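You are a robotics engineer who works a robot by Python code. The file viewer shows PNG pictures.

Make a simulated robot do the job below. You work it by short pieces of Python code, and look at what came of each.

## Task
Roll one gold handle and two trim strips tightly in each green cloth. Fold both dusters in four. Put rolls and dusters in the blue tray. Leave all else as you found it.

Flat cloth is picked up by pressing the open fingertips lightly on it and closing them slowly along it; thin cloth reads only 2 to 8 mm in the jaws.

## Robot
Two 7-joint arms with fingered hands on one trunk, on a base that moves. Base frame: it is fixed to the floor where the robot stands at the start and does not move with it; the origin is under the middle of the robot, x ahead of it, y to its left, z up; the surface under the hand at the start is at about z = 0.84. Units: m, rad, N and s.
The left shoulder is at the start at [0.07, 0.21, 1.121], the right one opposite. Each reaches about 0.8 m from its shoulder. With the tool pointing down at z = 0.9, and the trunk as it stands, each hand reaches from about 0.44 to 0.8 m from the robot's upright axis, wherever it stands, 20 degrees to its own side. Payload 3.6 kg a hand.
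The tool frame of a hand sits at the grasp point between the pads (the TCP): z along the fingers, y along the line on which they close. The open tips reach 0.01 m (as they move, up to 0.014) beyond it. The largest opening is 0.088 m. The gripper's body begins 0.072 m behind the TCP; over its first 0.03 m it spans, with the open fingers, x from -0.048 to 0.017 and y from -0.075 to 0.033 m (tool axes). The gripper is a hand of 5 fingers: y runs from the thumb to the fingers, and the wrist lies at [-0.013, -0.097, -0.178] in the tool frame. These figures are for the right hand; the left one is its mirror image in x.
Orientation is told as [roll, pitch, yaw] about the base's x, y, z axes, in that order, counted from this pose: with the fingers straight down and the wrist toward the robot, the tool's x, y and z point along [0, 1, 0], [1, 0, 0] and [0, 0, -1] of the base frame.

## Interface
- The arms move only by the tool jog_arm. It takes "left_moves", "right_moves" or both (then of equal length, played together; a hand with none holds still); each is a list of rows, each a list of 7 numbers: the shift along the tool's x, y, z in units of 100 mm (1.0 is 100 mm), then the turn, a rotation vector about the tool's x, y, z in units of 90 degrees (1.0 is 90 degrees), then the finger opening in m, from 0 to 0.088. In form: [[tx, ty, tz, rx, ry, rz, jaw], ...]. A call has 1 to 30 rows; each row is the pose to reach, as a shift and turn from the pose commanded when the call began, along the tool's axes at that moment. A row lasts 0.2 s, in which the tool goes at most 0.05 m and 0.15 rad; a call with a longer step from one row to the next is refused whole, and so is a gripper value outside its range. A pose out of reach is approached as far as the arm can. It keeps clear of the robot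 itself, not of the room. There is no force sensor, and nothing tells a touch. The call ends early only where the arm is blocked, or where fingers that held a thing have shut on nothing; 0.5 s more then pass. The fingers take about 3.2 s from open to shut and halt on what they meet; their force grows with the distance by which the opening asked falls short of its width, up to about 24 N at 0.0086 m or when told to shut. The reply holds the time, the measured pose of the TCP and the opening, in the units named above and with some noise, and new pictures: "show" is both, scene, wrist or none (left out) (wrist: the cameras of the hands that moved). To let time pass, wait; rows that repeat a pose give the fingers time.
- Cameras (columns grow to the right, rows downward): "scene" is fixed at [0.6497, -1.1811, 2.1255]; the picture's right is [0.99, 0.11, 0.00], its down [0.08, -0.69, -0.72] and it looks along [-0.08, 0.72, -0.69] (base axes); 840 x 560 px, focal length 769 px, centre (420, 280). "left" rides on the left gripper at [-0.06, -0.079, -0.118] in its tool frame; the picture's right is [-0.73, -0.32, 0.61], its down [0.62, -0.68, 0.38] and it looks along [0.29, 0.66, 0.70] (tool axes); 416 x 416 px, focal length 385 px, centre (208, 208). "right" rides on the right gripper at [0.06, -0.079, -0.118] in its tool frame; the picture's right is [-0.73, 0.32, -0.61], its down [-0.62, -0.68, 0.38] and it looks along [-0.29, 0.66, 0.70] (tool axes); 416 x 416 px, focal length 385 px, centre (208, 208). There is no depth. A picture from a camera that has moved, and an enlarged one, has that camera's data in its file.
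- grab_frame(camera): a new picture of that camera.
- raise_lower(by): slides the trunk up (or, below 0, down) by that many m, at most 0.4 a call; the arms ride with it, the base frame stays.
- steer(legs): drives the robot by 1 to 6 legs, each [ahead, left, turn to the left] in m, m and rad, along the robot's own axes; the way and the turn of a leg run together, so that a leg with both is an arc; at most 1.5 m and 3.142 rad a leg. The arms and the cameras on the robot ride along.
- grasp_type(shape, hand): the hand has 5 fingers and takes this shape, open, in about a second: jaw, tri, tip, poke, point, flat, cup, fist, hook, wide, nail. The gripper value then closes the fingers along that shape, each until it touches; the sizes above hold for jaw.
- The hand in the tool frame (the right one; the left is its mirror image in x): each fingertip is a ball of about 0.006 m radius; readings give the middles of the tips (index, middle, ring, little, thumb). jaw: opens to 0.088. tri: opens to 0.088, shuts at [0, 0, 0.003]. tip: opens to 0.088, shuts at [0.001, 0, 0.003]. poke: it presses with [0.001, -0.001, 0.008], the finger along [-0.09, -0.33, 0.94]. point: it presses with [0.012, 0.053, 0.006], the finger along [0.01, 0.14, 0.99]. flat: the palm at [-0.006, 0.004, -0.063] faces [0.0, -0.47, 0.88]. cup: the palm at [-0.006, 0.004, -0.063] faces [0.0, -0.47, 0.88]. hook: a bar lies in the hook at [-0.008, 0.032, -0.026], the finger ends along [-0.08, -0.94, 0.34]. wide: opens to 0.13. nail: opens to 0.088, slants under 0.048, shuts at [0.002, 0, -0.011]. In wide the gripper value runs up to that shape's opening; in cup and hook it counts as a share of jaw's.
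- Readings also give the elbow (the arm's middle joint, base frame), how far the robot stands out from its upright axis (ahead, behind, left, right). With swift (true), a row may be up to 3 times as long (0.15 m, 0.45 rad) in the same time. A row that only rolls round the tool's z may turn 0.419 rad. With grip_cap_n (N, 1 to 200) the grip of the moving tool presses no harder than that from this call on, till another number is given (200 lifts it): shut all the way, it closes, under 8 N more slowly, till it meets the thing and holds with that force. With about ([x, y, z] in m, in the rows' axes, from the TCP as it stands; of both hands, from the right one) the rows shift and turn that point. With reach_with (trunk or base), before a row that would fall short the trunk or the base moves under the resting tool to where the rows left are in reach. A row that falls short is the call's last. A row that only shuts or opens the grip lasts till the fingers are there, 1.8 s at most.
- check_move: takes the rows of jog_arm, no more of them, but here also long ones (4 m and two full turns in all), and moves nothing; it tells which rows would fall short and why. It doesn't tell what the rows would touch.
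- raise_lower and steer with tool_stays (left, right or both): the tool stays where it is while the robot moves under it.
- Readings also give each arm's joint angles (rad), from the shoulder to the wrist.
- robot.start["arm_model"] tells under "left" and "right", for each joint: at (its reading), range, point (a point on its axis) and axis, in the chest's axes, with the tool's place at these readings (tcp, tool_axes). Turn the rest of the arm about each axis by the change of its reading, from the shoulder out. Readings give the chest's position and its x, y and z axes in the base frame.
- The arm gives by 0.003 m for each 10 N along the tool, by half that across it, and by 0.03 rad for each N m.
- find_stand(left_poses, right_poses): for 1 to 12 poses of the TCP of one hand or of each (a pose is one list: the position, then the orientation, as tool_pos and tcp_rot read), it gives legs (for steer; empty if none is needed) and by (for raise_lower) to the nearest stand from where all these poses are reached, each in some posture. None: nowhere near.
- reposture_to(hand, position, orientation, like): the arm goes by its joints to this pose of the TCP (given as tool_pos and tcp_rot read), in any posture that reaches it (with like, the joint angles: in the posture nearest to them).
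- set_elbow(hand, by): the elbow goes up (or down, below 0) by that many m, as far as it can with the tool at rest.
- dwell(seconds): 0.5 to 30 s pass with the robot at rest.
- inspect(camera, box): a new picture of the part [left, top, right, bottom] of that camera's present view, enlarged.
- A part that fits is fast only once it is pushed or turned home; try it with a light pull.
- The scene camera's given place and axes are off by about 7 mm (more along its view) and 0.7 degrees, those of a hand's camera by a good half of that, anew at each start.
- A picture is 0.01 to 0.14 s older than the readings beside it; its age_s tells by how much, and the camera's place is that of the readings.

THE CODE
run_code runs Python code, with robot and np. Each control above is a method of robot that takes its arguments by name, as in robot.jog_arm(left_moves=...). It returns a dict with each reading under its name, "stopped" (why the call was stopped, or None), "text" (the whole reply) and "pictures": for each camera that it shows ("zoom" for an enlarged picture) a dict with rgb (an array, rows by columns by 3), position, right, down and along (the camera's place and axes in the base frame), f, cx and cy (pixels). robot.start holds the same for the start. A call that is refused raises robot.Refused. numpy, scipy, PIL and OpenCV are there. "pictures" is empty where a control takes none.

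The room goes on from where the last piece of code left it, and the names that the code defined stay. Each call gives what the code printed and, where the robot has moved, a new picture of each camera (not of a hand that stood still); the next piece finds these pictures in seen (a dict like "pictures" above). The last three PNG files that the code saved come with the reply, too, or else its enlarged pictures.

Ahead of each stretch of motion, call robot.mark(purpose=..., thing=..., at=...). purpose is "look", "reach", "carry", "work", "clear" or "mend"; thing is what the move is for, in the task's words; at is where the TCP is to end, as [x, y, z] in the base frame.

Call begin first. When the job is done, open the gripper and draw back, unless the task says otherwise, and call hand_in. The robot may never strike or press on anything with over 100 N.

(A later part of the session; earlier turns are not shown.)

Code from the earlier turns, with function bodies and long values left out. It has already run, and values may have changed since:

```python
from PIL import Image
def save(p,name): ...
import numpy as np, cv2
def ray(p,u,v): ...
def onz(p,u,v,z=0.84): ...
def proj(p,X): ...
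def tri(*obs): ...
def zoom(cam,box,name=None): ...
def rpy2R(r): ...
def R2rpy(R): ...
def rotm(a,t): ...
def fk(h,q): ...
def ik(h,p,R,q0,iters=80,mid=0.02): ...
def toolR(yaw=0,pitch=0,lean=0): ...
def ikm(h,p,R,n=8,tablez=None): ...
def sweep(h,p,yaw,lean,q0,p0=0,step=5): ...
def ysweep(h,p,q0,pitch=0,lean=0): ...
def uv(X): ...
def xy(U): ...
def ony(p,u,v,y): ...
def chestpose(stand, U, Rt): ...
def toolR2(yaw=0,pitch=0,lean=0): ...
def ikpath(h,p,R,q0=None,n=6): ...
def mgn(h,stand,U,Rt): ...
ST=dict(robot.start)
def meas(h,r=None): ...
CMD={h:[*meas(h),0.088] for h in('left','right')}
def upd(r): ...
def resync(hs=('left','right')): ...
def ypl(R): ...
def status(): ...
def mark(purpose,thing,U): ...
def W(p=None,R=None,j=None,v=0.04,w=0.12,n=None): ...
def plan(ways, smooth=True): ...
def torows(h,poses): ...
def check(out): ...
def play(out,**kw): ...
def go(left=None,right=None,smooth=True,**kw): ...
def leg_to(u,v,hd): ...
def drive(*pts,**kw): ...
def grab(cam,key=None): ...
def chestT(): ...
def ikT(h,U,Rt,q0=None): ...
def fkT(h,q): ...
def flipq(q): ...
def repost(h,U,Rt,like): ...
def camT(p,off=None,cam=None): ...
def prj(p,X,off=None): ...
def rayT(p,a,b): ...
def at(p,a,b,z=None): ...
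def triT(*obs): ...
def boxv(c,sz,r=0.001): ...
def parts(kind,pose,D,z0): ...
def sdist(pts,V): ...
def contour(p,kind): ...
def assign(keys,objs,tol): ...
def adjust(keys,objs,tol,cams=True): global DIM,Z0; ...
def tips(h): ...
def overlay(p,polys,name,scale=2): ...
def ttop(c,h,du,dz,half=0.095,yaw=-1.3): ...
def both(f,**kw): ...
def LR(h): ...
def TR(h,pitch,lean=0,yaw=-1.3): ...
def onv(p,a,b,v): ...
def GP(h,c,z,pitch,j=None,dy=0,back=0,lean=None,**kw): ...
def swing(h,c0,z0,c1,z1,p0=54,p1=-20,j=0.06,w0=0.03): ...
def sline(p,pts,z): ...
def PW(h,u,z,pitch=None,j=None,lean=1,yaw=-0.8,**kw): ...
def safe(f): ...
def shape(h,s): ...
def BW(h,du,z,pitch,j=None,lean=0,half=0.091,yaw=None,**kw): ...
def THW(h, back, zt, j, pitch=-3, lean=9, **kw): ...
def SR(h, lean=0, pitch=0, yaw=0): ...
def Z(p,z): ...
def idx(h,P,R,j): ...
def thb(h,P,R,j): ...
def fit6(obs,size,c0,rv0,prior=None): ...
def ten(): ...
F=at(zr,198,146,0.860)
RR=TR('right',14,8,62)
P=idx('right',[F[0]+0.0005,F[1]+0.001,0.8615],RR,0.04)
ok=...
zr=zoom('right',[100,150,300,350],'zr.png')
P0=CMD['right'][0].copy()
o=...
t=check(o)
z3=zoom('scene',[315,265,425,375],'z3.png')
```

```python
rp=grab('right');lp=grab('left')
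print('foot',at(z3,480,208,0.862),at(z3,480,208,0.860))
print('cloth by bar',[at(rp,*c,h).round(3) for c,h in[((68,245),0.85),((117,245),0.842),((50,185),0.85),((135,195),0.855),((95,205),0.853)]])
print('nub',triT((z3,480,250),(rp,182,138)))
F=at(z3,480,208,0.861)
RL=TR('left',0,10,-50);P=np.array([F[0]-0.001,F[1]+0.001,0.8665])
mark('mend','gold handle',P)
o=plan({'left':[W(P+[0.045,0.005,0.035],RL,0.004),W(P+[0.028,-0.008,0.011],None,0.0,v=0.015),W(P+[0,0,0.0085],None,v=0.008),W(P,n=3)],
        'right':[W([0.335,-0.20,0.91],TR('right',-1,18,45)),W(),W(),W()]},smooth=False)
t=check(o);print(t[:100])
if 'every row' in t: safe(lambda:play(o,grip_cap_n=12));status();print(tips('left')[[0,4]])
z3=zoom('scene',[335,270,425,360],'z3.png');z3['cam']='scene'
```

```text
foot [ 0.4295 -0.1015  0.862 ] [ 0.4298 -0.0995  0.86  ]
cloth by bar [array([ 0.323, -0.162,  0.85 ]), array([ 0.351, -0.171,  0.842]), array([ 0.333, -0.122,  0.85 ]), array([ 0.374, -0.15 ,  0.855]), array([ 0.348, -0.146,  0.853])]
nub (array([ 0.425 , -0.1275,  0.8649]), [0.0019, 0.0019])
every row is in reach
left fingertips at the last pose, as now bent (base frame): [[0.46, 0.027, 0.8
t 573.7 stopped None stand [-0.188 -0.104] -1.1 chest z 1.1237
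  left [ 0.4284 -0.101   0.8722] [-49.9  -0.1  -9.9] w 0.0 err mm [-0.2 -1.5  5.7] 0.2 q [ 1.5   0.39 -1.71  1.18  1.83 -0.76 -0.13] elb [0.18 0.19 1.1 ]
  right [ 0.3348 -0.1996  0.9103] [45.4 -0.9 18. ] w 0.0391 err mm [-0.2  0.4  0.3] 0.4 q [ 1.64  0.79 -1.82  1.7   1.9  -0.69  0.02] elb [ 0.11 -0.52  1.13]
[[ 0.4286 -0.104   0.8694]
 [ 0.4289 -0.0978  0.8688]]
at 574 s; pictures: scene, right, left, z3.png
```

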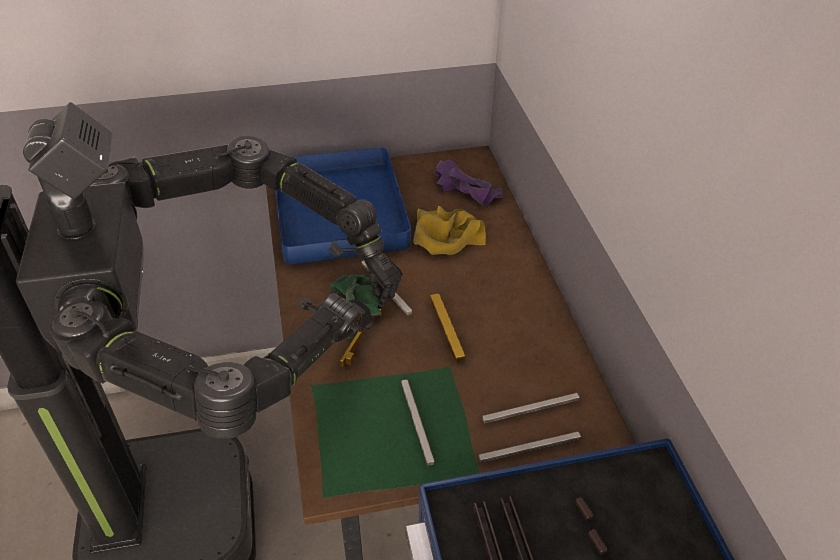

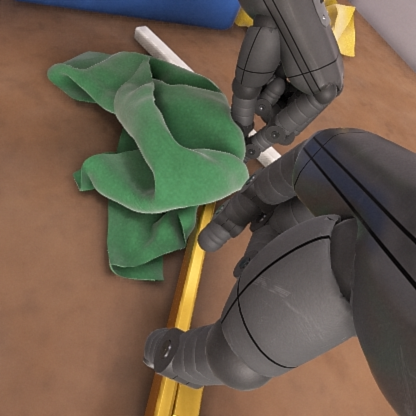

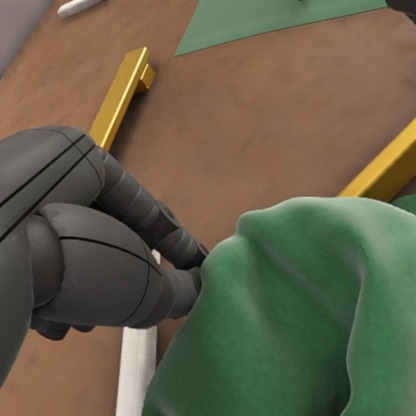

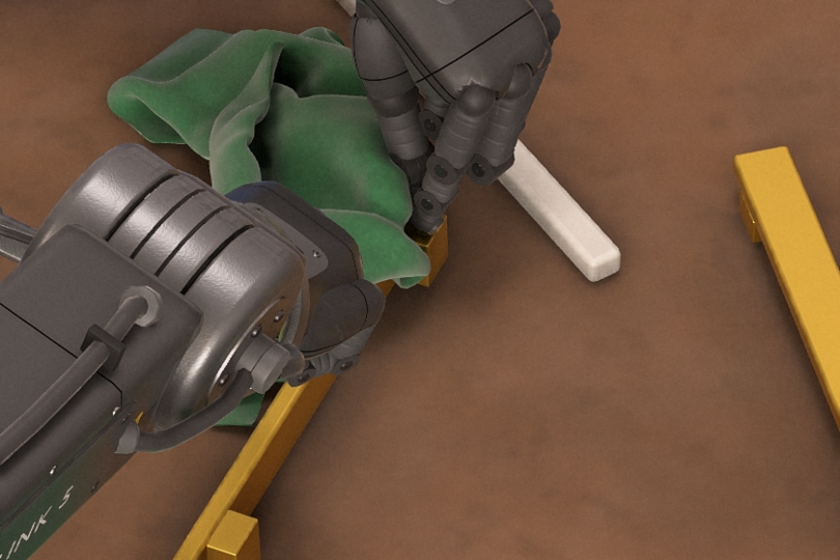

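```python
RR=TR('right',-1,8,45);P=np.array([0.342,-0.150,0.8485])
mark('mend','green cloth',P)
o=plan({'right':[W(P+[-0.012,-0.014,0.022],RR,0.036,v=0.02),W(P+[0,0,0.004],None,v=0.012),W(P,n=1),W(j=0.0,n=7),W(n=2)]},smooth=False)
t=check(o);print(t[:100])
if 'every row' in t and safe(lambda:play(o,grip_cap_n=16)):
    status()
    for q in[(0.335,-0.175,0.885),(0.325,-0.2,0.91),(0.318,-0.215,0.93)]:
        ok=safe(lambda:go(right=[W(q,None,v=0.01)],smooth=False));e=ten();print(q,e,ST['right_grip_width'])
        if not ok or np.linalg.norm(e[1])>3: break
z3=zoom('scene',[315,270,425,375],'z3.png');z3['cam']='scene'
```

```text
every row is in reach
right fingertips at the last pose, as now bent (base frame): [[0.382, -0.01, 0
t 577.8 stopped None stand [-0.188 -0.104] -1.1 chest z 1.1247
  left [ 0.4283 -0.1009  0.8722] [-49.9  -0.1  -9.9] w 0.0 err mm [-0.3 -1.4  5.7] 0.2 q [ 1.5   0.39 -1.71  1.18  1.83 -0.76 -0.14] elb [0.18 0.19 1.1 ]
  right [ 0.3412 -0.15    0.849 ] [45.6 -0.9  8. ] w 0.0081 err mm [-0.8 -0.   0.5] 0.6 q [ 1.65  0.58 -2.    1.7   1.46 -0.51  0.41] elb [ 0.14 -0.47  1.13]
(0.335, -0.175, 0.885) [array([-0.2, -1.5,  5.7]), array([-0.4,  0.3,  0.1])] 0.0062
STOP stopped in row 4 (right hand): the held thing left the tool; the commanded pose is now the measured one [] t: 581.3
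left_tool_pos: [0.439, 0.0399, 0.8724]
left_tcp_rot: [-0.173, 0.002, -0.55]
left_grip_width: 0.0
left_shape: tip
left_fingertips: [[-0.0024, 0.0023, 0.0024], [0.0067, -0.0017, -0.0484], [0.0214, -0.0046, -0.0552], [0.0305, -0.0049, -0.0594], [0.0039, -0.0028, 0.0029]]
left_joint angles: [1.497, 0.393, -1.71, 1.178, 1.826, -0.761, -0.131]
left_elbow: [0.109, 0.235, 1.1]
right_tool_pos: [0.3727, -0.0868, 0.9097]
right_tcp_rot: [0.141, -0.016, 1.119]
right_grip_width: 0.0
right_shape: tip
right_fingertips: [[0.0017, 0.004, 0.0029], [-0.0064, -0.0027, -0.0448], [-0.0209, -0.0057, -0.0507]
t 581.3 stopped stopped in row 4 (right hand): the held thing left the tool; the commanded pose is now the measured one stand [-0.188 -0.104] -1.1 chest z 1.1248
  left [ 0.429  -0.1015  0.8724] [-50.    0.1  -9.9] w 0.0 err mm [ 0.3 -2.   5.9] 0.1 q [ 1.5   0.39 -1.71  1.18  1.83 -0.76 -0.13] elb [0.18 0.19 1.1 ]
  right [ 0.3259 -0.2006  0.9097] [45.6 -0.9  8.1] w 0.0 err mm [ 0.9 -0.6 -0.3] 0.6 q [ 1.78  0.78 -1.97  1.84  1.61 -0.62  0.27] elb [ 0.1  -0.52  1.16]
(0.325, -0.2, 0.91) [array([ 0.3, -2. ,  5.9]), array([0., 0., 0.])] 0.0
at 581 s; pictures: scene, right, z3.png
```

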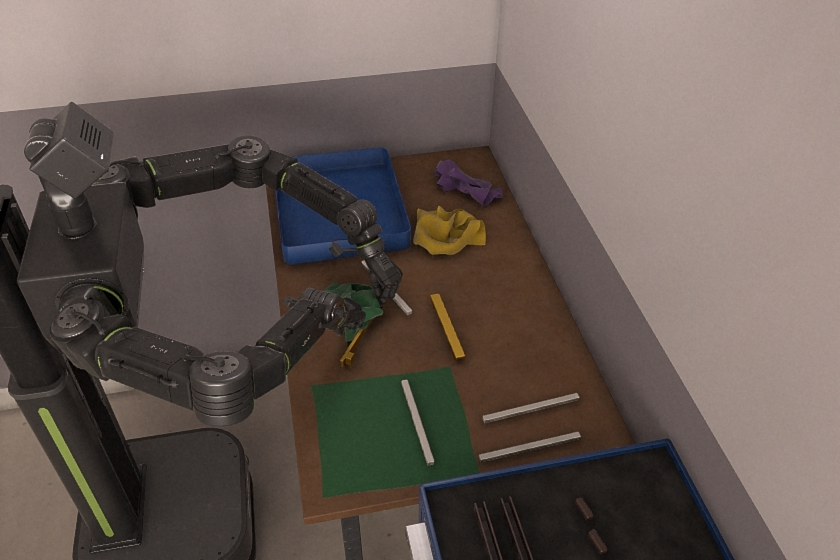

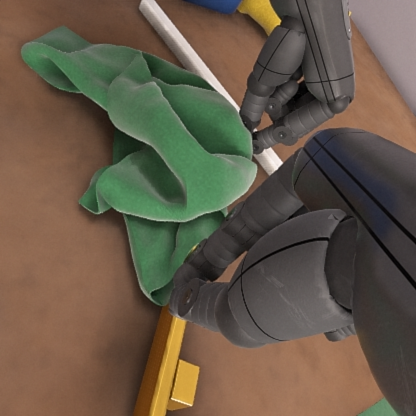

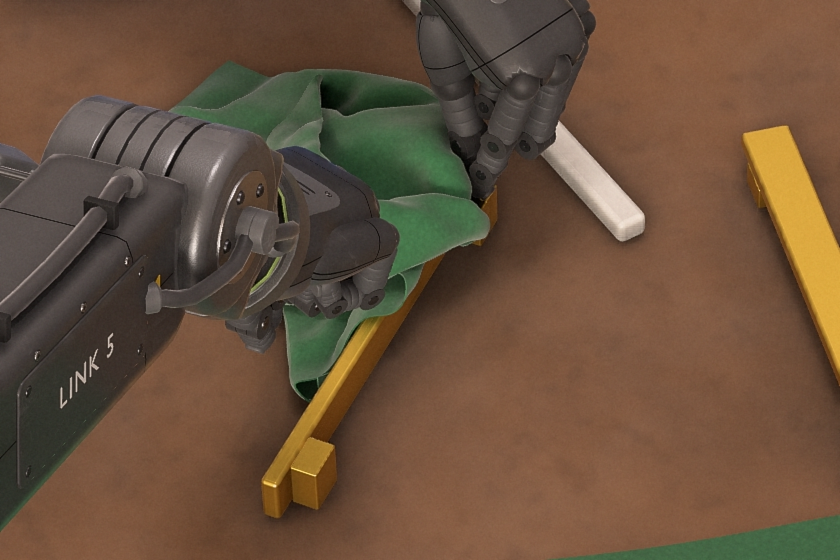

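```python
z3=zoom('scene',[355,295,400,330],'z3.png');z3['cam']='scene'
lp=grab('left');Image.fromarray(cv2.resize(lp['rgb'],None,fx=2,fy=2,interpolation=cv2.INTER_CUBIC)).save('l.png')
zr=zoom('right',[140,110,290,260],'zr.png');zr['cam']='right'
```

```text
at 584 s; pictures: z3.png, l.png, zr.png
```

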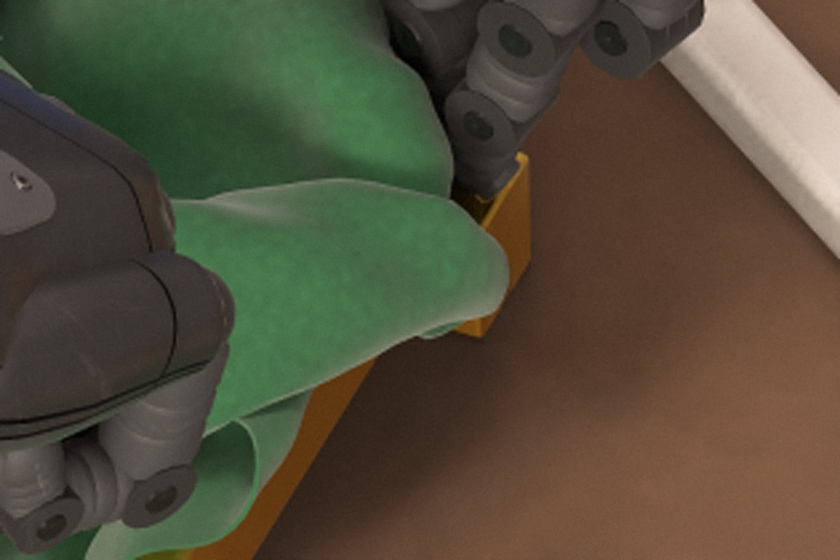

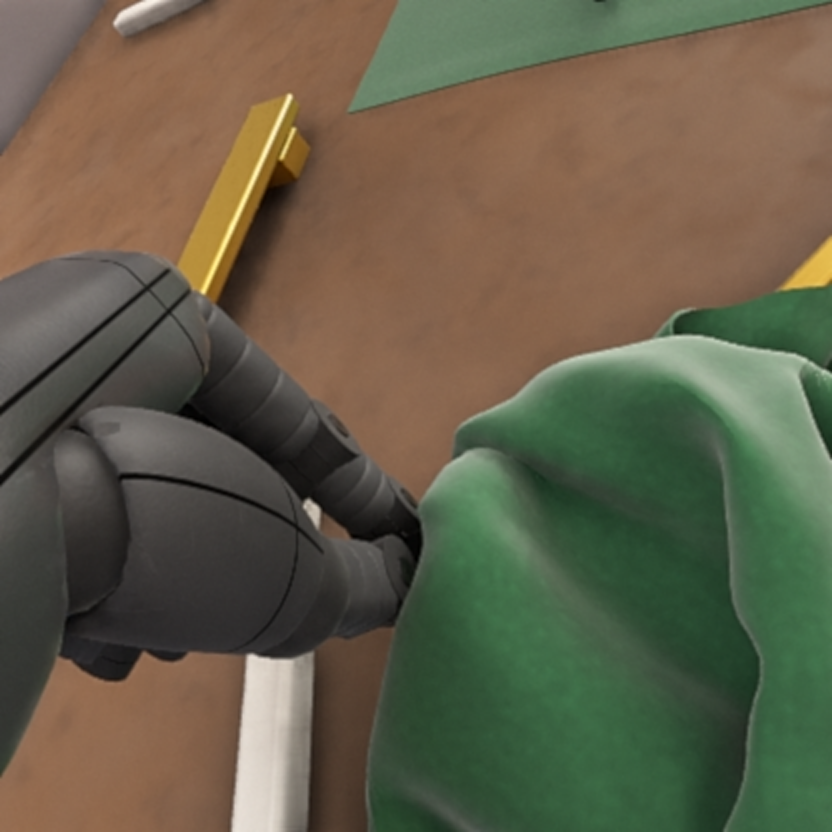

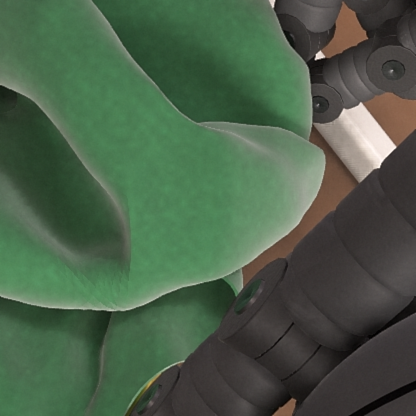

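```python
rp=grab('right');lp=grab('left')
def epi(pa,ca,pb,zs=(0.85,0.86,0.87,0.88,0.89,0.90)):
    return [(z_,at(pa,*ca,z_)[:2].round(3).tolist(),prj(pb,at(pa,*ca,z_))[0].round().tolist()) for z_ in zs]
for c in[(256,168),(186,205),(180,222),(97,190),(152,85)]: print(c,epi(rp,c,lp))
Image.fromarray(cv2.resize(np.hstack([lp['rgb'],rp['rgb']]),None,fx=2,fy=2,interpolation=cv2.INTER_CUBIC)).save('lr.png')
```

```text
(256, 168) [(0.85, [0.456, -0.109], [186.0, 277.0]), (0.86, [0.445, -0.115], [200.0, 258.0]), (0.87, [0.433, -0.122], [216.0, 237.0]), (0.88, [0.421, -0.128], [235.0, 212.0]), (0.89, [0.409, -0.135], [256.0, 184.0]), (0.9, [0.397, -0.142], [282.0, 151.0])]
(186, 205) [(0.85, [0.379, -0.137], [366.0, 232.0]), (0.86, [0.371, -0.142], [385.0, 209.0]), (0.87, [0.363, -0.147], [406.0, 183.0]), (0.88, [0.356, -0.152], [431.0, 153.0]), (0.89, [0.348, -0.157], [460.0, 117.0]), (0.9, [0.341, -0.162], [494.0, 75.0])]
(180, 222) [(0.85, [0.37, -0.149], [394.0, 207.0]), (0.86, [0.363, -0.153], [413.0, 184.0]), (0.87, [0.356, -0.157], [434.0, 157.0]), (0.88, [0.348, -0.162], [459.0, 127.0]), (0.89, [0.341, -0.166], [489.0, 91.0]), (0.9, [0.334, -0.17], [523.0, 49.0])]
(97, 190) [(0.85, [0.323, -0.124], [559.0, 283.0]), (0.86, [0.318, -0.129], [586.0, 253.0]), (0.87, [0.314, -0.135], [617.0, 219.0]), (0.88, [0.309, -0.141], [652.0, 179.0]), (0.89, [0.305, -0.147], [695.0, 132.0]), (0.9, [0.3, -0.152], [745.0, 77.0])]
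(152, 85) [(0.85, [0.387, -0.035], [297.0, 536.0]), (0.86, [0.379, -0.045], [321.0, 509.0]), (0.87, [0.371, -0.056], [348.0, 479.0]), (0.88, [0.363, -0.067], [380.0, 443.0]), (0.89, [0.355, -0.077], [417.0, 401.0]), (0.9, [0.347, -0.088], [462.0, 351.0])]
at 586 s; pictures: lr.png
```

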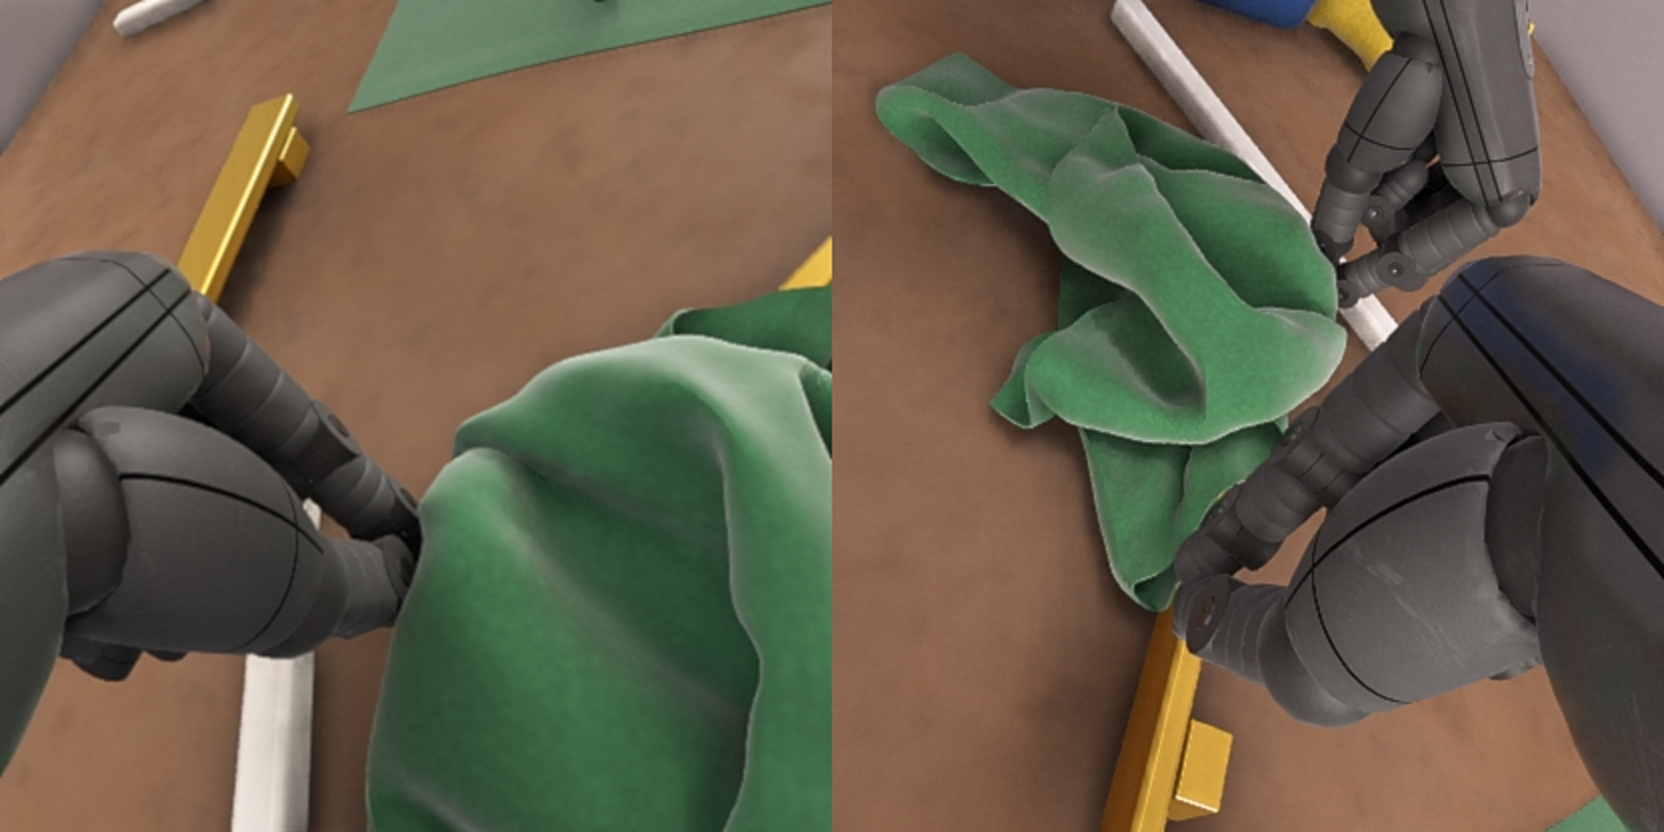

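```python
RR=TR('right',-1,22,25);P=np.array([0.347,-0.127,0.853])
o=plan({'right':[W([0.333,-0.165,0.915],RR,0.04,n=4),W([0.345,-0.135,0.895],None,0.062,n=4),W(P,None,0.062,v=0.012),W(j=0.0,n=1),W(n=5)]},smooth=False)
t=check(o);print(t[:100])
if 'every row' in t and safe(lambda:play(o,grip_cap_n=18)):
    status();save(grab('right'),'r0.png')
    safe(lambda:go(left=[W(CMD['left'][0]-[0,0,0.003],n=1)]))
    for q in[(0.355,-0.16,0.895),(0.355,-0.18,0.92),(0.355,-0.188,0.935),(0.355,-0.195,0.948)]:
        ok=safe(lambda:go(right=[W(q,None,v=0.01)],smooth=False));e=ten();print(q,e,ST['right_grip_width'])
        if not ok or np.linalg.norm(e[1])>4: break
z3=zoom('scene',[315,270,425,375],'z3.png');z3['cam']='scene'
```

```text
every row is in reach
right fingertips at the last pose, as now bent (base frame): [[0.366, -0.007, 
t 595.5 stopped None stand [-0.188 -0.104] -1.1 chest z 1.1253
  left [ 0.429  -0.101   0.8723] [-50.  -0. -10.] w 0.0 err mm [ 0.4 -1.6  5.8] 0.0 q [ 1.5   0.39 -1.71  1.18  1.83 -0.76 -0.13] elb [0.18 0.19 1.1 ]
  right [ 0.3465 -0.1265  0.8534] [25.  -1.2 22. ] w 0.0 err mm [-0.5  0.5  0.4] 0.2 q [ 1.6   0.59 -1.96  1.72  1.18 -0.48  1.06] elb [ 0.14 -0.47  1.12]
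(0.355, -0.16, 0.895) [array([ 0.6, -1.5,  8.7]), array([-0.7,  0.4,  0.3])] 0.0
(0.355, -0.18, 0.92) [array([ 0.4, -1.6,  8.6]), array([-1. , -0.3,  0.1])] 0.0
(0.355, -0.188, 0.935) [array([ 0.3, -1.6,  8.6]), array([-1. ,  0.3,  0.4])] 0.0
(0.355, -0.195, 0.948) [array([ 0.4, -1.7,  8.6]), array([-1.1, -0.4,  0.5])] 0.0
at 601 s; pictures: scene, right, r0.png, z3.png
```

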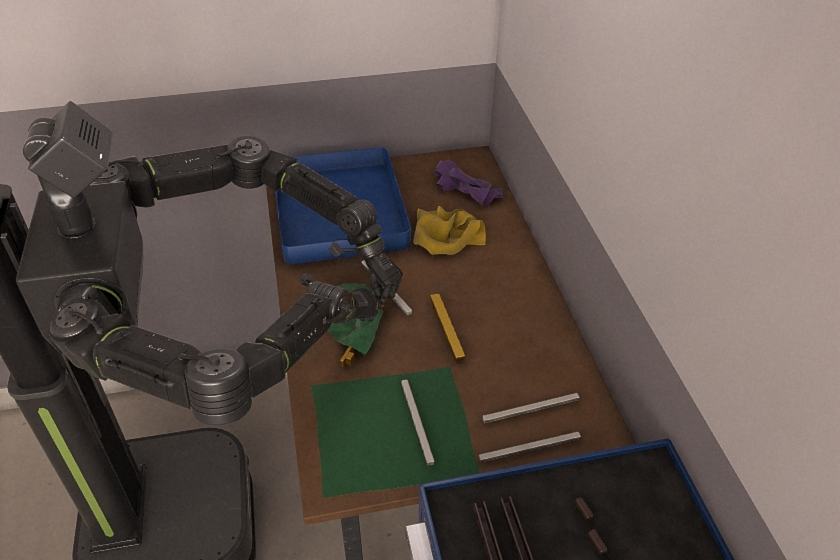

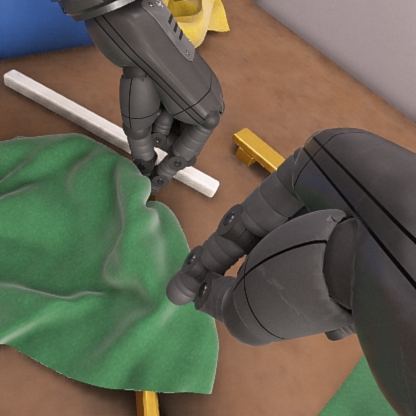

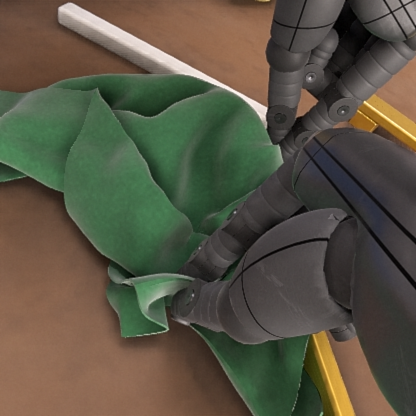

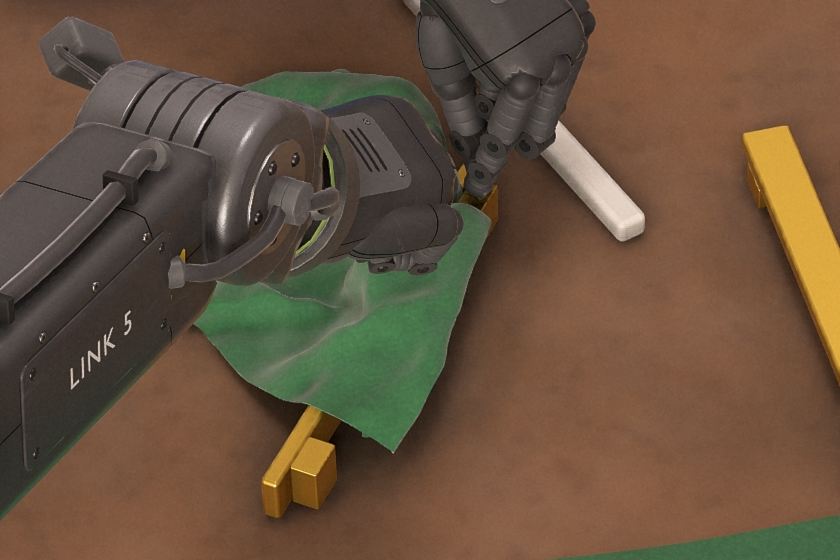

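```python
mark('look','green cloth',[0.42,-0.25,0.90])
o=plan({'right':[W([0.39,-0.24,0.925],TR('right',-15,15,50),0.03),W([0.425,-0.235,0.885],TR('right',-35,10,70),0.04)],'left':[W(CMD['left'][0]+[0,0,0.003]),W()]})
t=check(o);print(t[:200])
if 'every row' in t: safe(lambda:play(o,grip_cap_n=12));status()
z3=zoom('scene',[315,270,425,375],'z3.png');z3['cam']='scene'
```

```text
every row is in reach
left fingertips at the last pose, as now bent (base frame): [[0.439, 0.038, 0.869], [0.445, 0.055, 0.918], [0.452, 0.068, 0.922], [0.456, 0.078, 0.924], [0.441, 0.045, 0.869]]
ri
t 604.7 stopped None stand [-0.188 -0.104] -1.1 chest z 1.126
  left [ 0.4294 -0.1016  0.8719] [-50.    0.   -9.9] w 0.0 err mm [ 0.8 -2.1  5.4] 0.1 q [ 1.49  0.39 -1.71  1.18  1.82 -0.76 -0.13] elb [0.18 0.19 1.1 ]
  right [ 0.4237 -0.2351  0.8858] [ 70.  -35.    9.9] w 0.0387 err mm [-1.3 -0.1  0.8] 0.1 q [ 1.11  0.61 -1.18  0.97  2.48 -1.06 -1.39] elb [ 0.12 -0.47  1.02]
at 605 s; pictures: scene, right, z3.png
```

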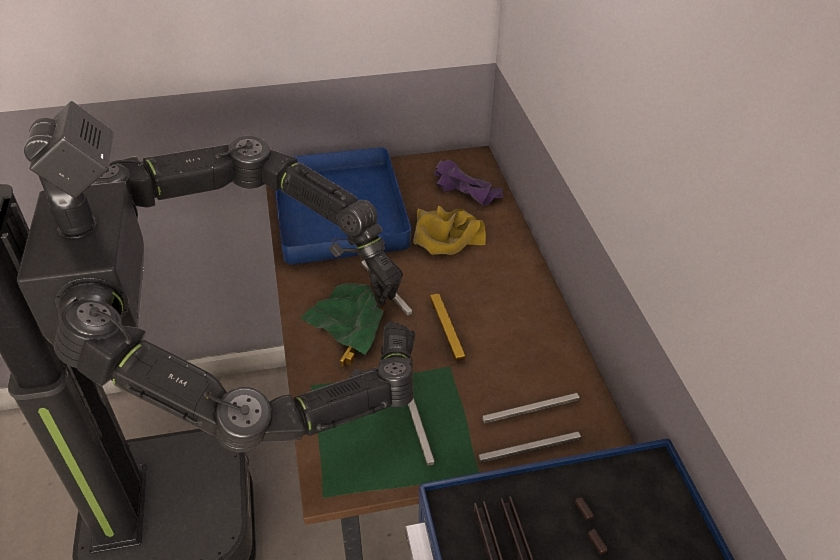

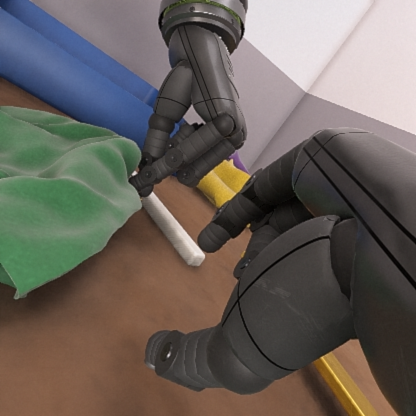

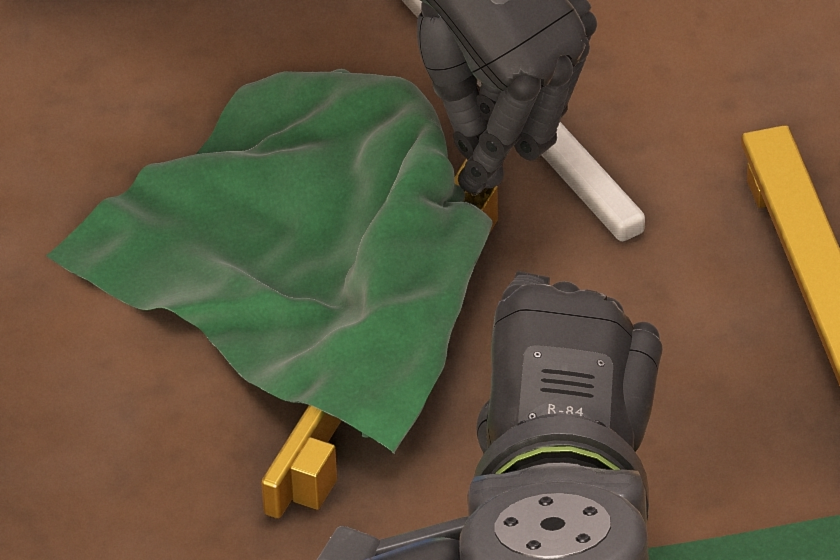

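```python
rp=grab('right')
print('corner',triT((z3,395,452),(rp,17,298)))
print('edge',triT((z3,445,365),(rp,104,247)),triT((z3,490,222),(rp,141,205)))
print('other corner',at(z3,48,256,0.843))
zr=zoom('right',[60,130,200,270],'zr.png');zr['cam']='right'
z4=zoom('scene',[358,288,403,323],'z4.png');z4['cam']='scene'
```

```text
corner (array([ 0.3695, -0.2276,  0.8476]), [0.0008, 0.0008])
edge (array([ 0.3957, -0.2017,  0.8666]), [0.0007, 0.0007]) (array([ 0.4294, -0.1229,  0.8642]), [0.0008, 0.0008])
other corner [ 0.2413 -0.0812  0.843 ]
at 607 s; pictures: zr.png, z4.png
```

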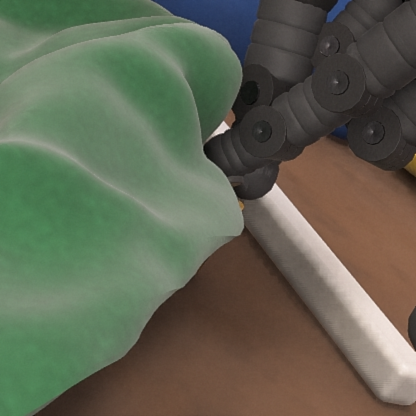

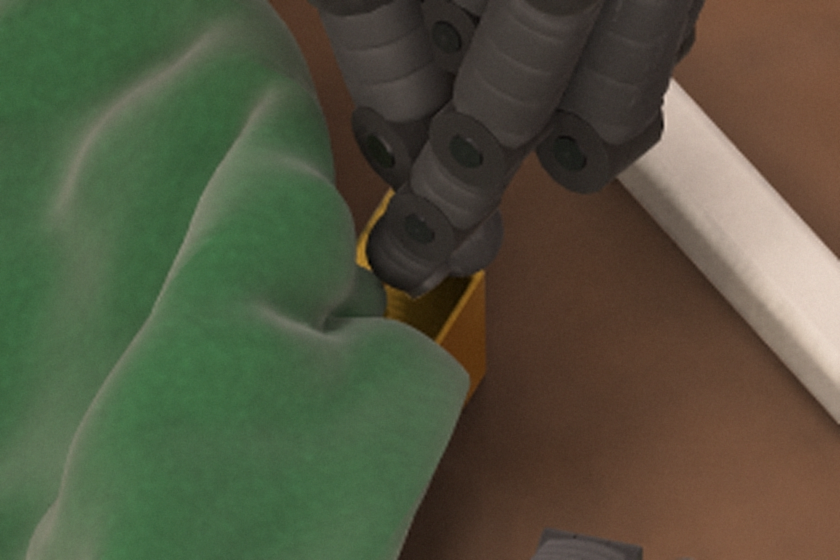

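```python
RR=TR('right',-2,2,66);P=np.array([0.385,-0.188,0.8478]);mark('mend','green cloth',P)
o=plan({'right':[W([0.40,-0.215,0.895],TR('right',-15,5,66),0.04),W([0.385,-0.19,0.885],RR,0.04),W(P+[0,0,0.004],None,v=0.012),W(P,n=1),W(j=0.0,n=8),W(n=2)],
        'left':[W(None,TR('left',-12,10,-50)),W(),W(),W(),W(),W()]},smooth=False)
t=check(o);print(t[:100])
if 'every row' in t and safe(lambda:play(o,grip_cap_n=14)):
    status();print(ST['right_fingertips']);save(grab('right'),'r0.png')
    for q in[(0.385,-0.185,0.885),(0.385,-0.185,0.905)]:
        ok=safe(lambda:go(right=[W(q,None,v=0.01)],smooth=False));e=ten();print(q,e,ST['right_grip_width'])
        if not ok or np.linalg.norm(e[1])>2.5: break
z3=zoom('scene',[345,280,425,350],'z3.png');z3['cam']='scene'
```

```text
every row is in reach
left fingertips at the last pose, as now bent (base frame): [[0.436, 0.038, 0.
t 612.1 stopped None stand [-0.188 -0.104] -1.1 chest z 1.126
  left [ 0.4295 -0.1006  0.872 ] [-50.1 -12.2  -9.8] w 0.0 err mm [ 0.8 -1.1  5.5] 0.3 q [ 1.41  0.51 -1.65  1.32  1.78 -0.54 -0.18] elb [0.16 0.22 1.08]
  right [ 0.3834 -0.1871  0.8497] [66. -2.  2.] w 0.009 err mm [-1.6  0.9  1.9] 0.0 q [ 1.42  0.61 -1.65  1.42  1.82 -0.77 -0.52] elb [ 0.14 -0.47  1.08]
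[[0.0015, 0.0066, 0.003], [-0.0071, -0.0022, -0.049], [-0.0209, -0.0042, -0.0549], [-0.0312, -0.0046, -0.0593], [0.0014, -0.0063, 0.0009]]
(0.385, -0.185, 0.885) [array([ 0.9, -1.1,  5.4]), array([-1.6,  0.7,  0.7])] 0.0087
(0.385, -0.185, 0.905) [array([ 1. , -1. ,  5.3]), array([-0.9,  0.7,  0.5])] 0.0087
at 615 s; pictures: scene, right, left, r0.png, z3.png
```

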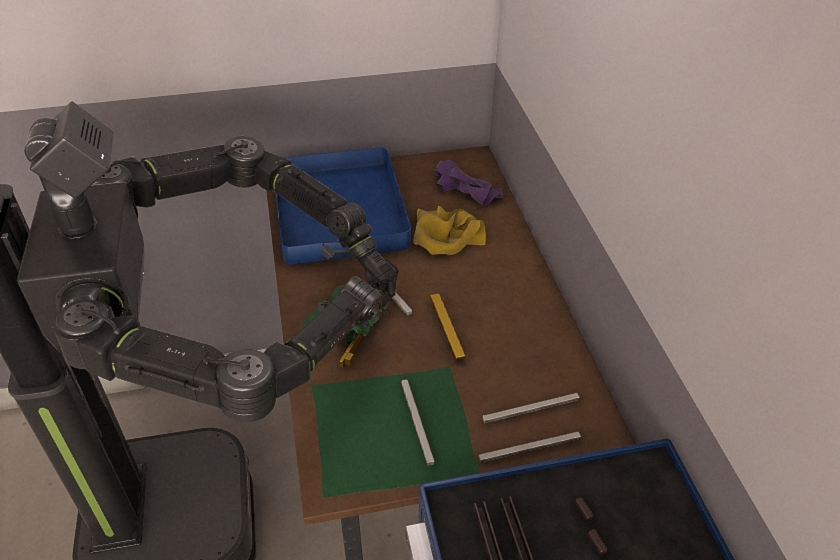

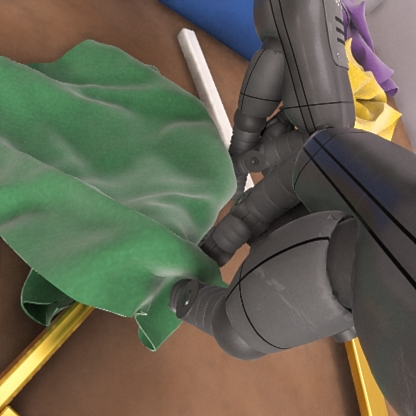

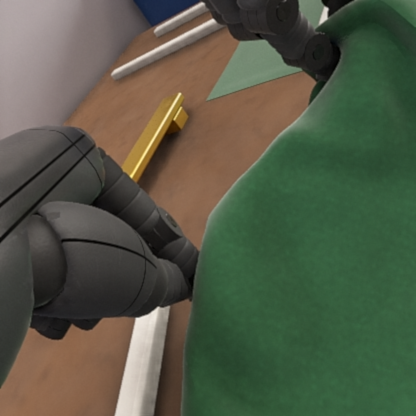

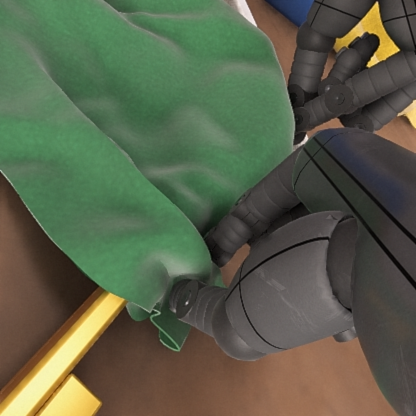

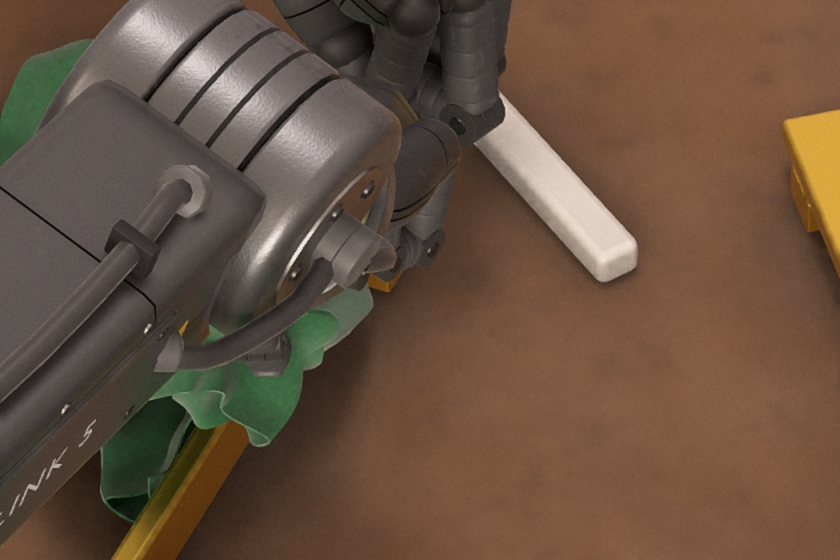

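```python
e0=np.array([-0.9,0.7,0.5]);mx=0
for q in[(0.38,-0.193,0.92),(0.375,-0.201,0.933),(0.371,-0.208,0.945),(0.368,-0.213,0.957),(0.365,-0.218,0.97)]:
    ok=safe(lambda:go(right=[W(q,None,v=0.008)],smooth=False));e=ten();f=np.linalg.norm(e[1]-e0);print(q,e,ST['right_grip_width'],round(f,1))
    if not ok or f>4.5 or f<mx-1.2: break
    mx=max(mx,f)
z3=zoom('scene',[315,260,425,375],'z3.png');z3['cam']='scene'
```

```text
(0.38, -0.193, 0.92) [array([ 1. , -1. ,  5.3]), array([-1.5,  0.6,  1. ])] 0.0087 0.8
(0.375, -0.201, 0.933) [array([ 1. , -1. ,  5.3]), array([-1.1,  0.4,  1. ])] 0.0087 0.6
(0.371, -0.208, 0.945) [array([ 1.1, -1.2,  5.2]), array([-1.1,  0.4,  0.8])] 0.0087 0.5
(0.368, -0.213, 0.957) [array([ 1. , -1.1,  5.3]), array([-1.5,  0.4,  0.9])] 0.0087 0.8
(0.365, -0.218, 0.97) [array([ 1. , -1.1,  5.3]), array([-1.1,  0.3,  0.7])] 0.0087 0.5
at 622 s; pictures: scene, right, z3.png
```

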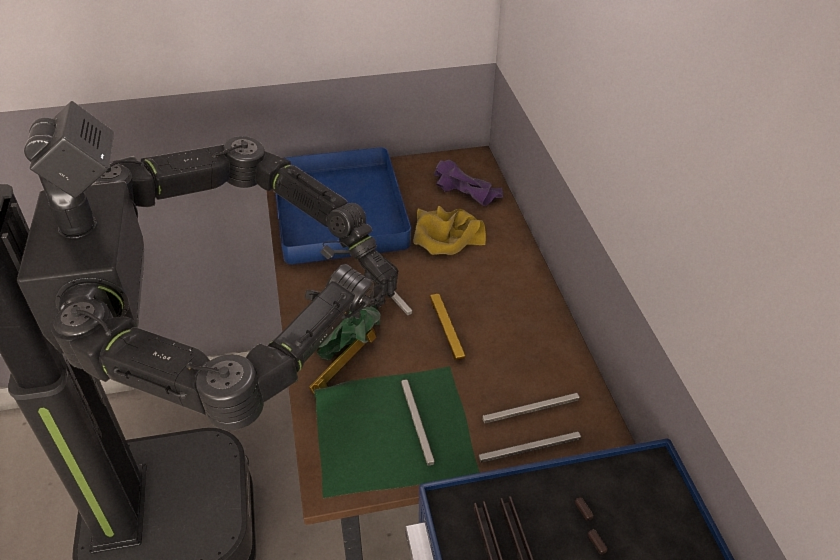

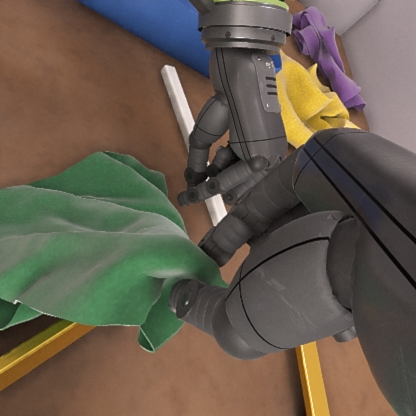

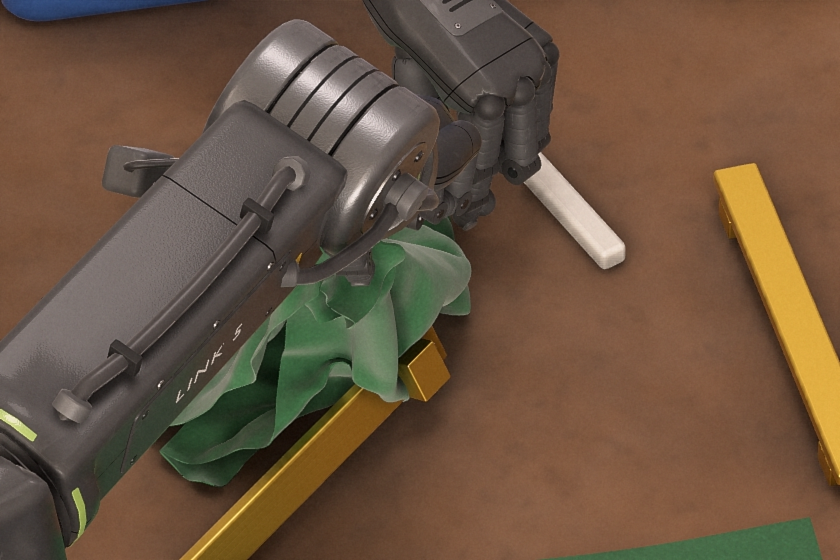

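```python
status();print(tips('left').round(4))
safe(lambda:go(left=[W([0.44,-0.06,0.90],None,0.02),W([0.44,0.0,0.93],None,0.03)],right=[W([0.375,-0.205,0.968]),W([0.43,-0.165,0.965],None,v=0.015)]));status()
z3=zoom('scene',[315,260,445,385],'z3.png');z3['cam']='scene'
```

```text
t 622.4 stopped None stand [-0.188 -0.104] -1.1 chest z 1.1259
  left [ 0.4297 -0.1006  0.8718] [-50.  -12.2  -9.8] w 0.0 err mm [ 1.  -1.1  5.3] 0.3 q [ 1.41  0.51 -1.65  1.32  1.78 -0.55 -0.18] elb [0.16 0.22 1.08]
  right [ 0.3639 -0.2177  0.9707] [66. -2.  2.] w 0.0087 err mm [-1.1  0.3  0.7] 0.0 q [ 1.63  0.75 -1.6   1.59  1.9  -0.96 -0.42] elb [ 0.11 -0.51  1.14]
[[ 0.4245 -0.1019  0.87  ]
 [ 0.4332 -0.0829  0.9123]
 [ 0.4425 -0.0702  0.9161]
 [ 0.4486 -0.0628  0.9182]
 [ 0.4337 -0.0988  0.8725]]
t 627.2 stopped None stand [-0.188 -0.104] -1.1 chest z 1.1255
  left [ 0.4403 -0.001   0.9348] [-50.  -12.2  -9.8] w 0.0295 err mm [ 0.3 -1.   4.8] 0.3 q [ 1.46  0.72 -1.52  1.35  1.95 -0.75 -0.4 ] elb [0.13 0.28 1.1 ]
  right [ 0.4287 -0.1651  0.9656] [66.  -1.9  2. ] w 0.0087 err mm [-1.3 -0.1  0.6] 0.1 q [ 1.61  0.46 -1.58  1.19  1.96 -1.   -0.54] elb [ 0.16 -0.43  1.14]
at 627 s; pictures: scene, right, left, z3.png
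```

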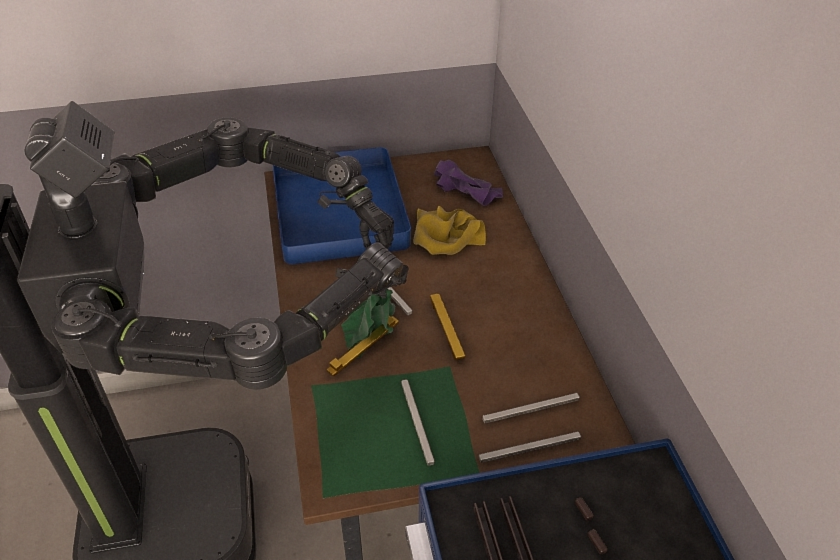

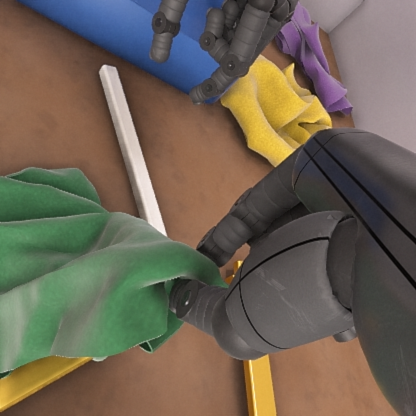

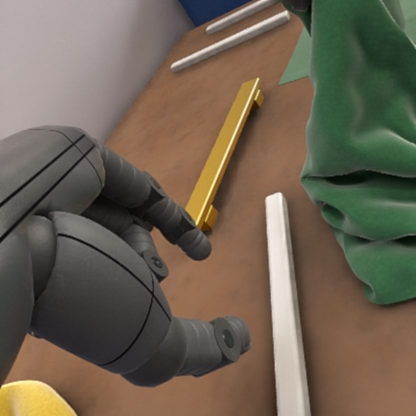

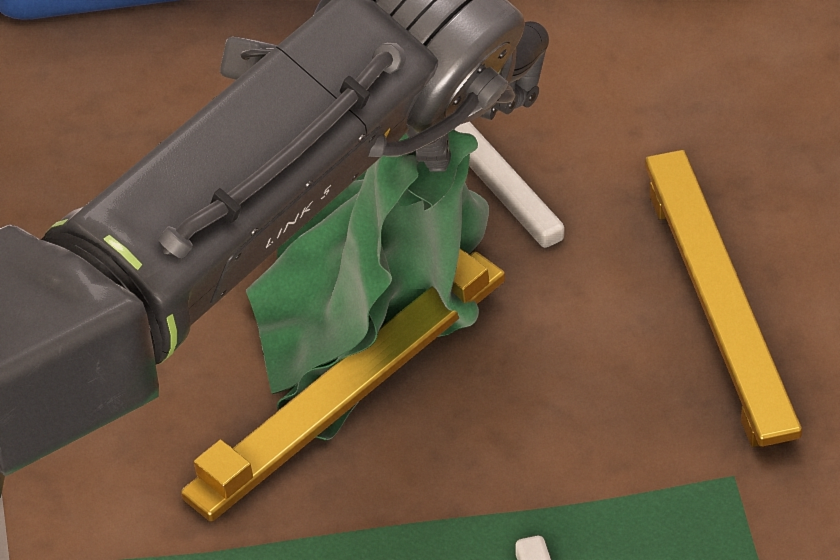

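```python
resync(['left']);CMD['left'][1]=TR('left',-12,10,-50)
z4=zoom('scene',[368,308,408,343],'z4.png');z4['cam']='scene'
zr=zoom('right',[40,290,166,416],'zr.png');zr['cam']='right'
```

```text
at 628 s; pictures: z4.png, zr.png
```

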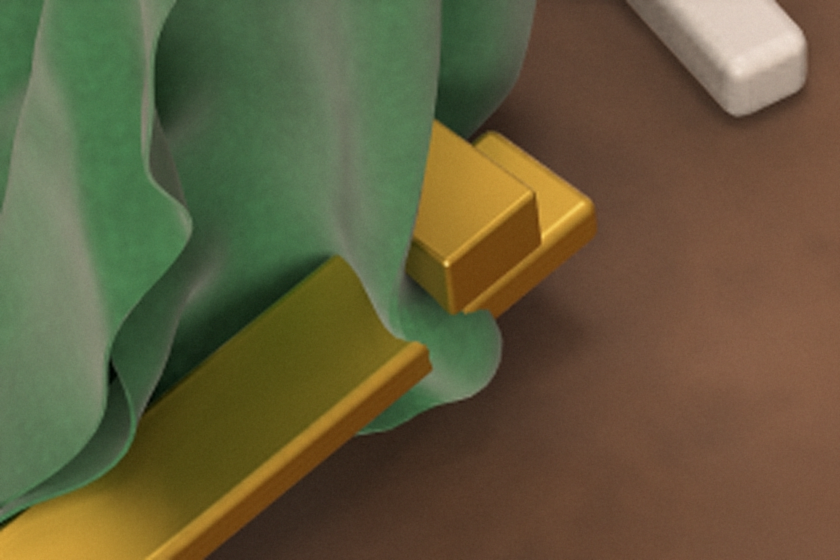

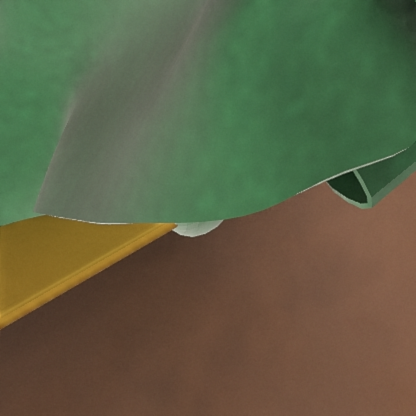

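```python
print(at(z4,595,205,0.85),at(z4,595,205,0.86),at(z3,210,512,0.848))
o=plan({'right':[W([0.425,-0.185,0.99],TR('right',-22,5,66),v=0.01)],'left':[W([0.47,-0.08,0.93],TR('left',0,25,-55),0.036)]})
t=check(o);print(t[:100])
if 'every row' in t: safe(lambda:play(o));status()
z3=zoom('scene',[315,260,445,385],'z3.png');z3['cam']='scene'
```

```text
[ 0.4609 -0.1453  0.85  ] [ 0.4592 -0.1545  0.86  ] [ 0.2922 -0.2667  0.848 ]
left hand would fall short: row 4 (row 4: the arm is stretched; short by 0.004 m and 0.017 rad; no c
at 628 s; pictures: scene, z3.png
```

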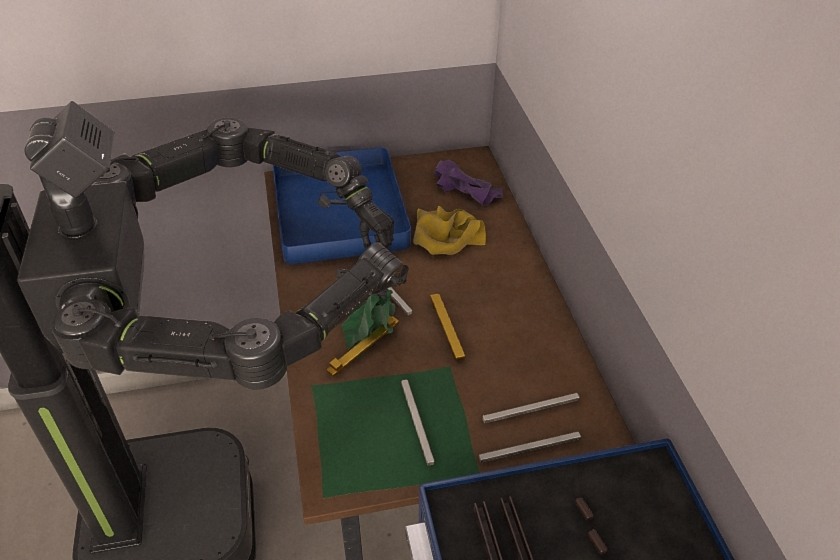

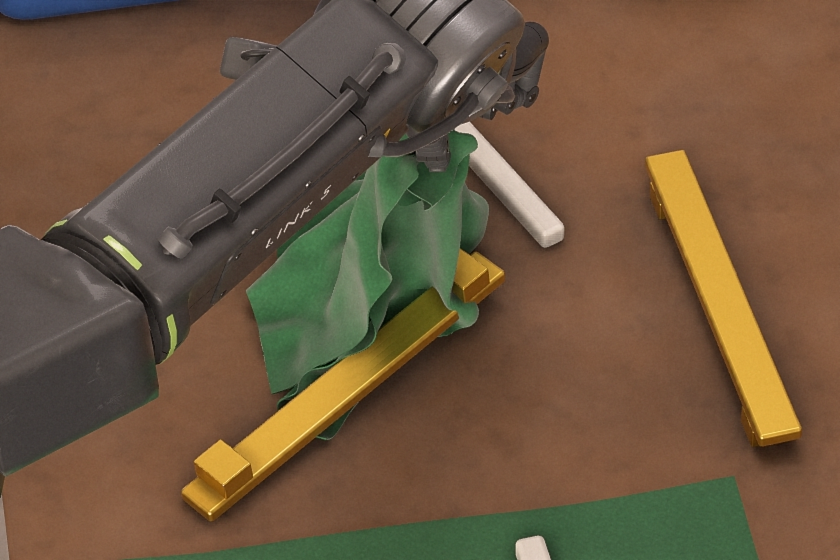

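```python
o=plan({'right':[W([0.405,-0.135,0.98],TR('right',-10,8,60),v=0.012),W([0.355,-0.075,0.985],TR('right',-15,15,45),v=0.015)],'left':[W([0.42,0.04,0.95],TR('left',0,15,-30),0.036),W([0.385,0.07,0.96],TR('left',0,25,-12))]})
t=check(o);print(t[:100])
if 'every row' in t: safe(lambda:play(o));status()
z3=zoom('scene',[315,260,445,385],'z3.png');z3['cam']='scene'
```

```text
every row is in reach
left fingertips at the last pose, as now bent (base frame): [[0.364, 0.189, 0.
t 630.7 stopped None stand [-0.188 -0.104] -1.1 chest z 1.1251
  left [0.3848 0.0703 0.9601] [-12.1  -0.2 -25. ] w 0.0357 err mm [-0.2  0.3  0.1] 0.2 q [ 1.68  1.03 -1.74  1.75  1.59 -0.72  0.68] elb [0.07 0.35 1.14]
  right [ 0.3536 -0.0749  0.9857] [ 45.1 -14.9  15.2] w 0.004 err mm [-1.4  0.1  0.7] 0.3 q [ 1.71  0.56 -1.76  1.73  1.55 -0.51  0.47] elb [ 0.14 -0.46  1.16]
at 631 s; pictures: scene, right, left, z3.png
```

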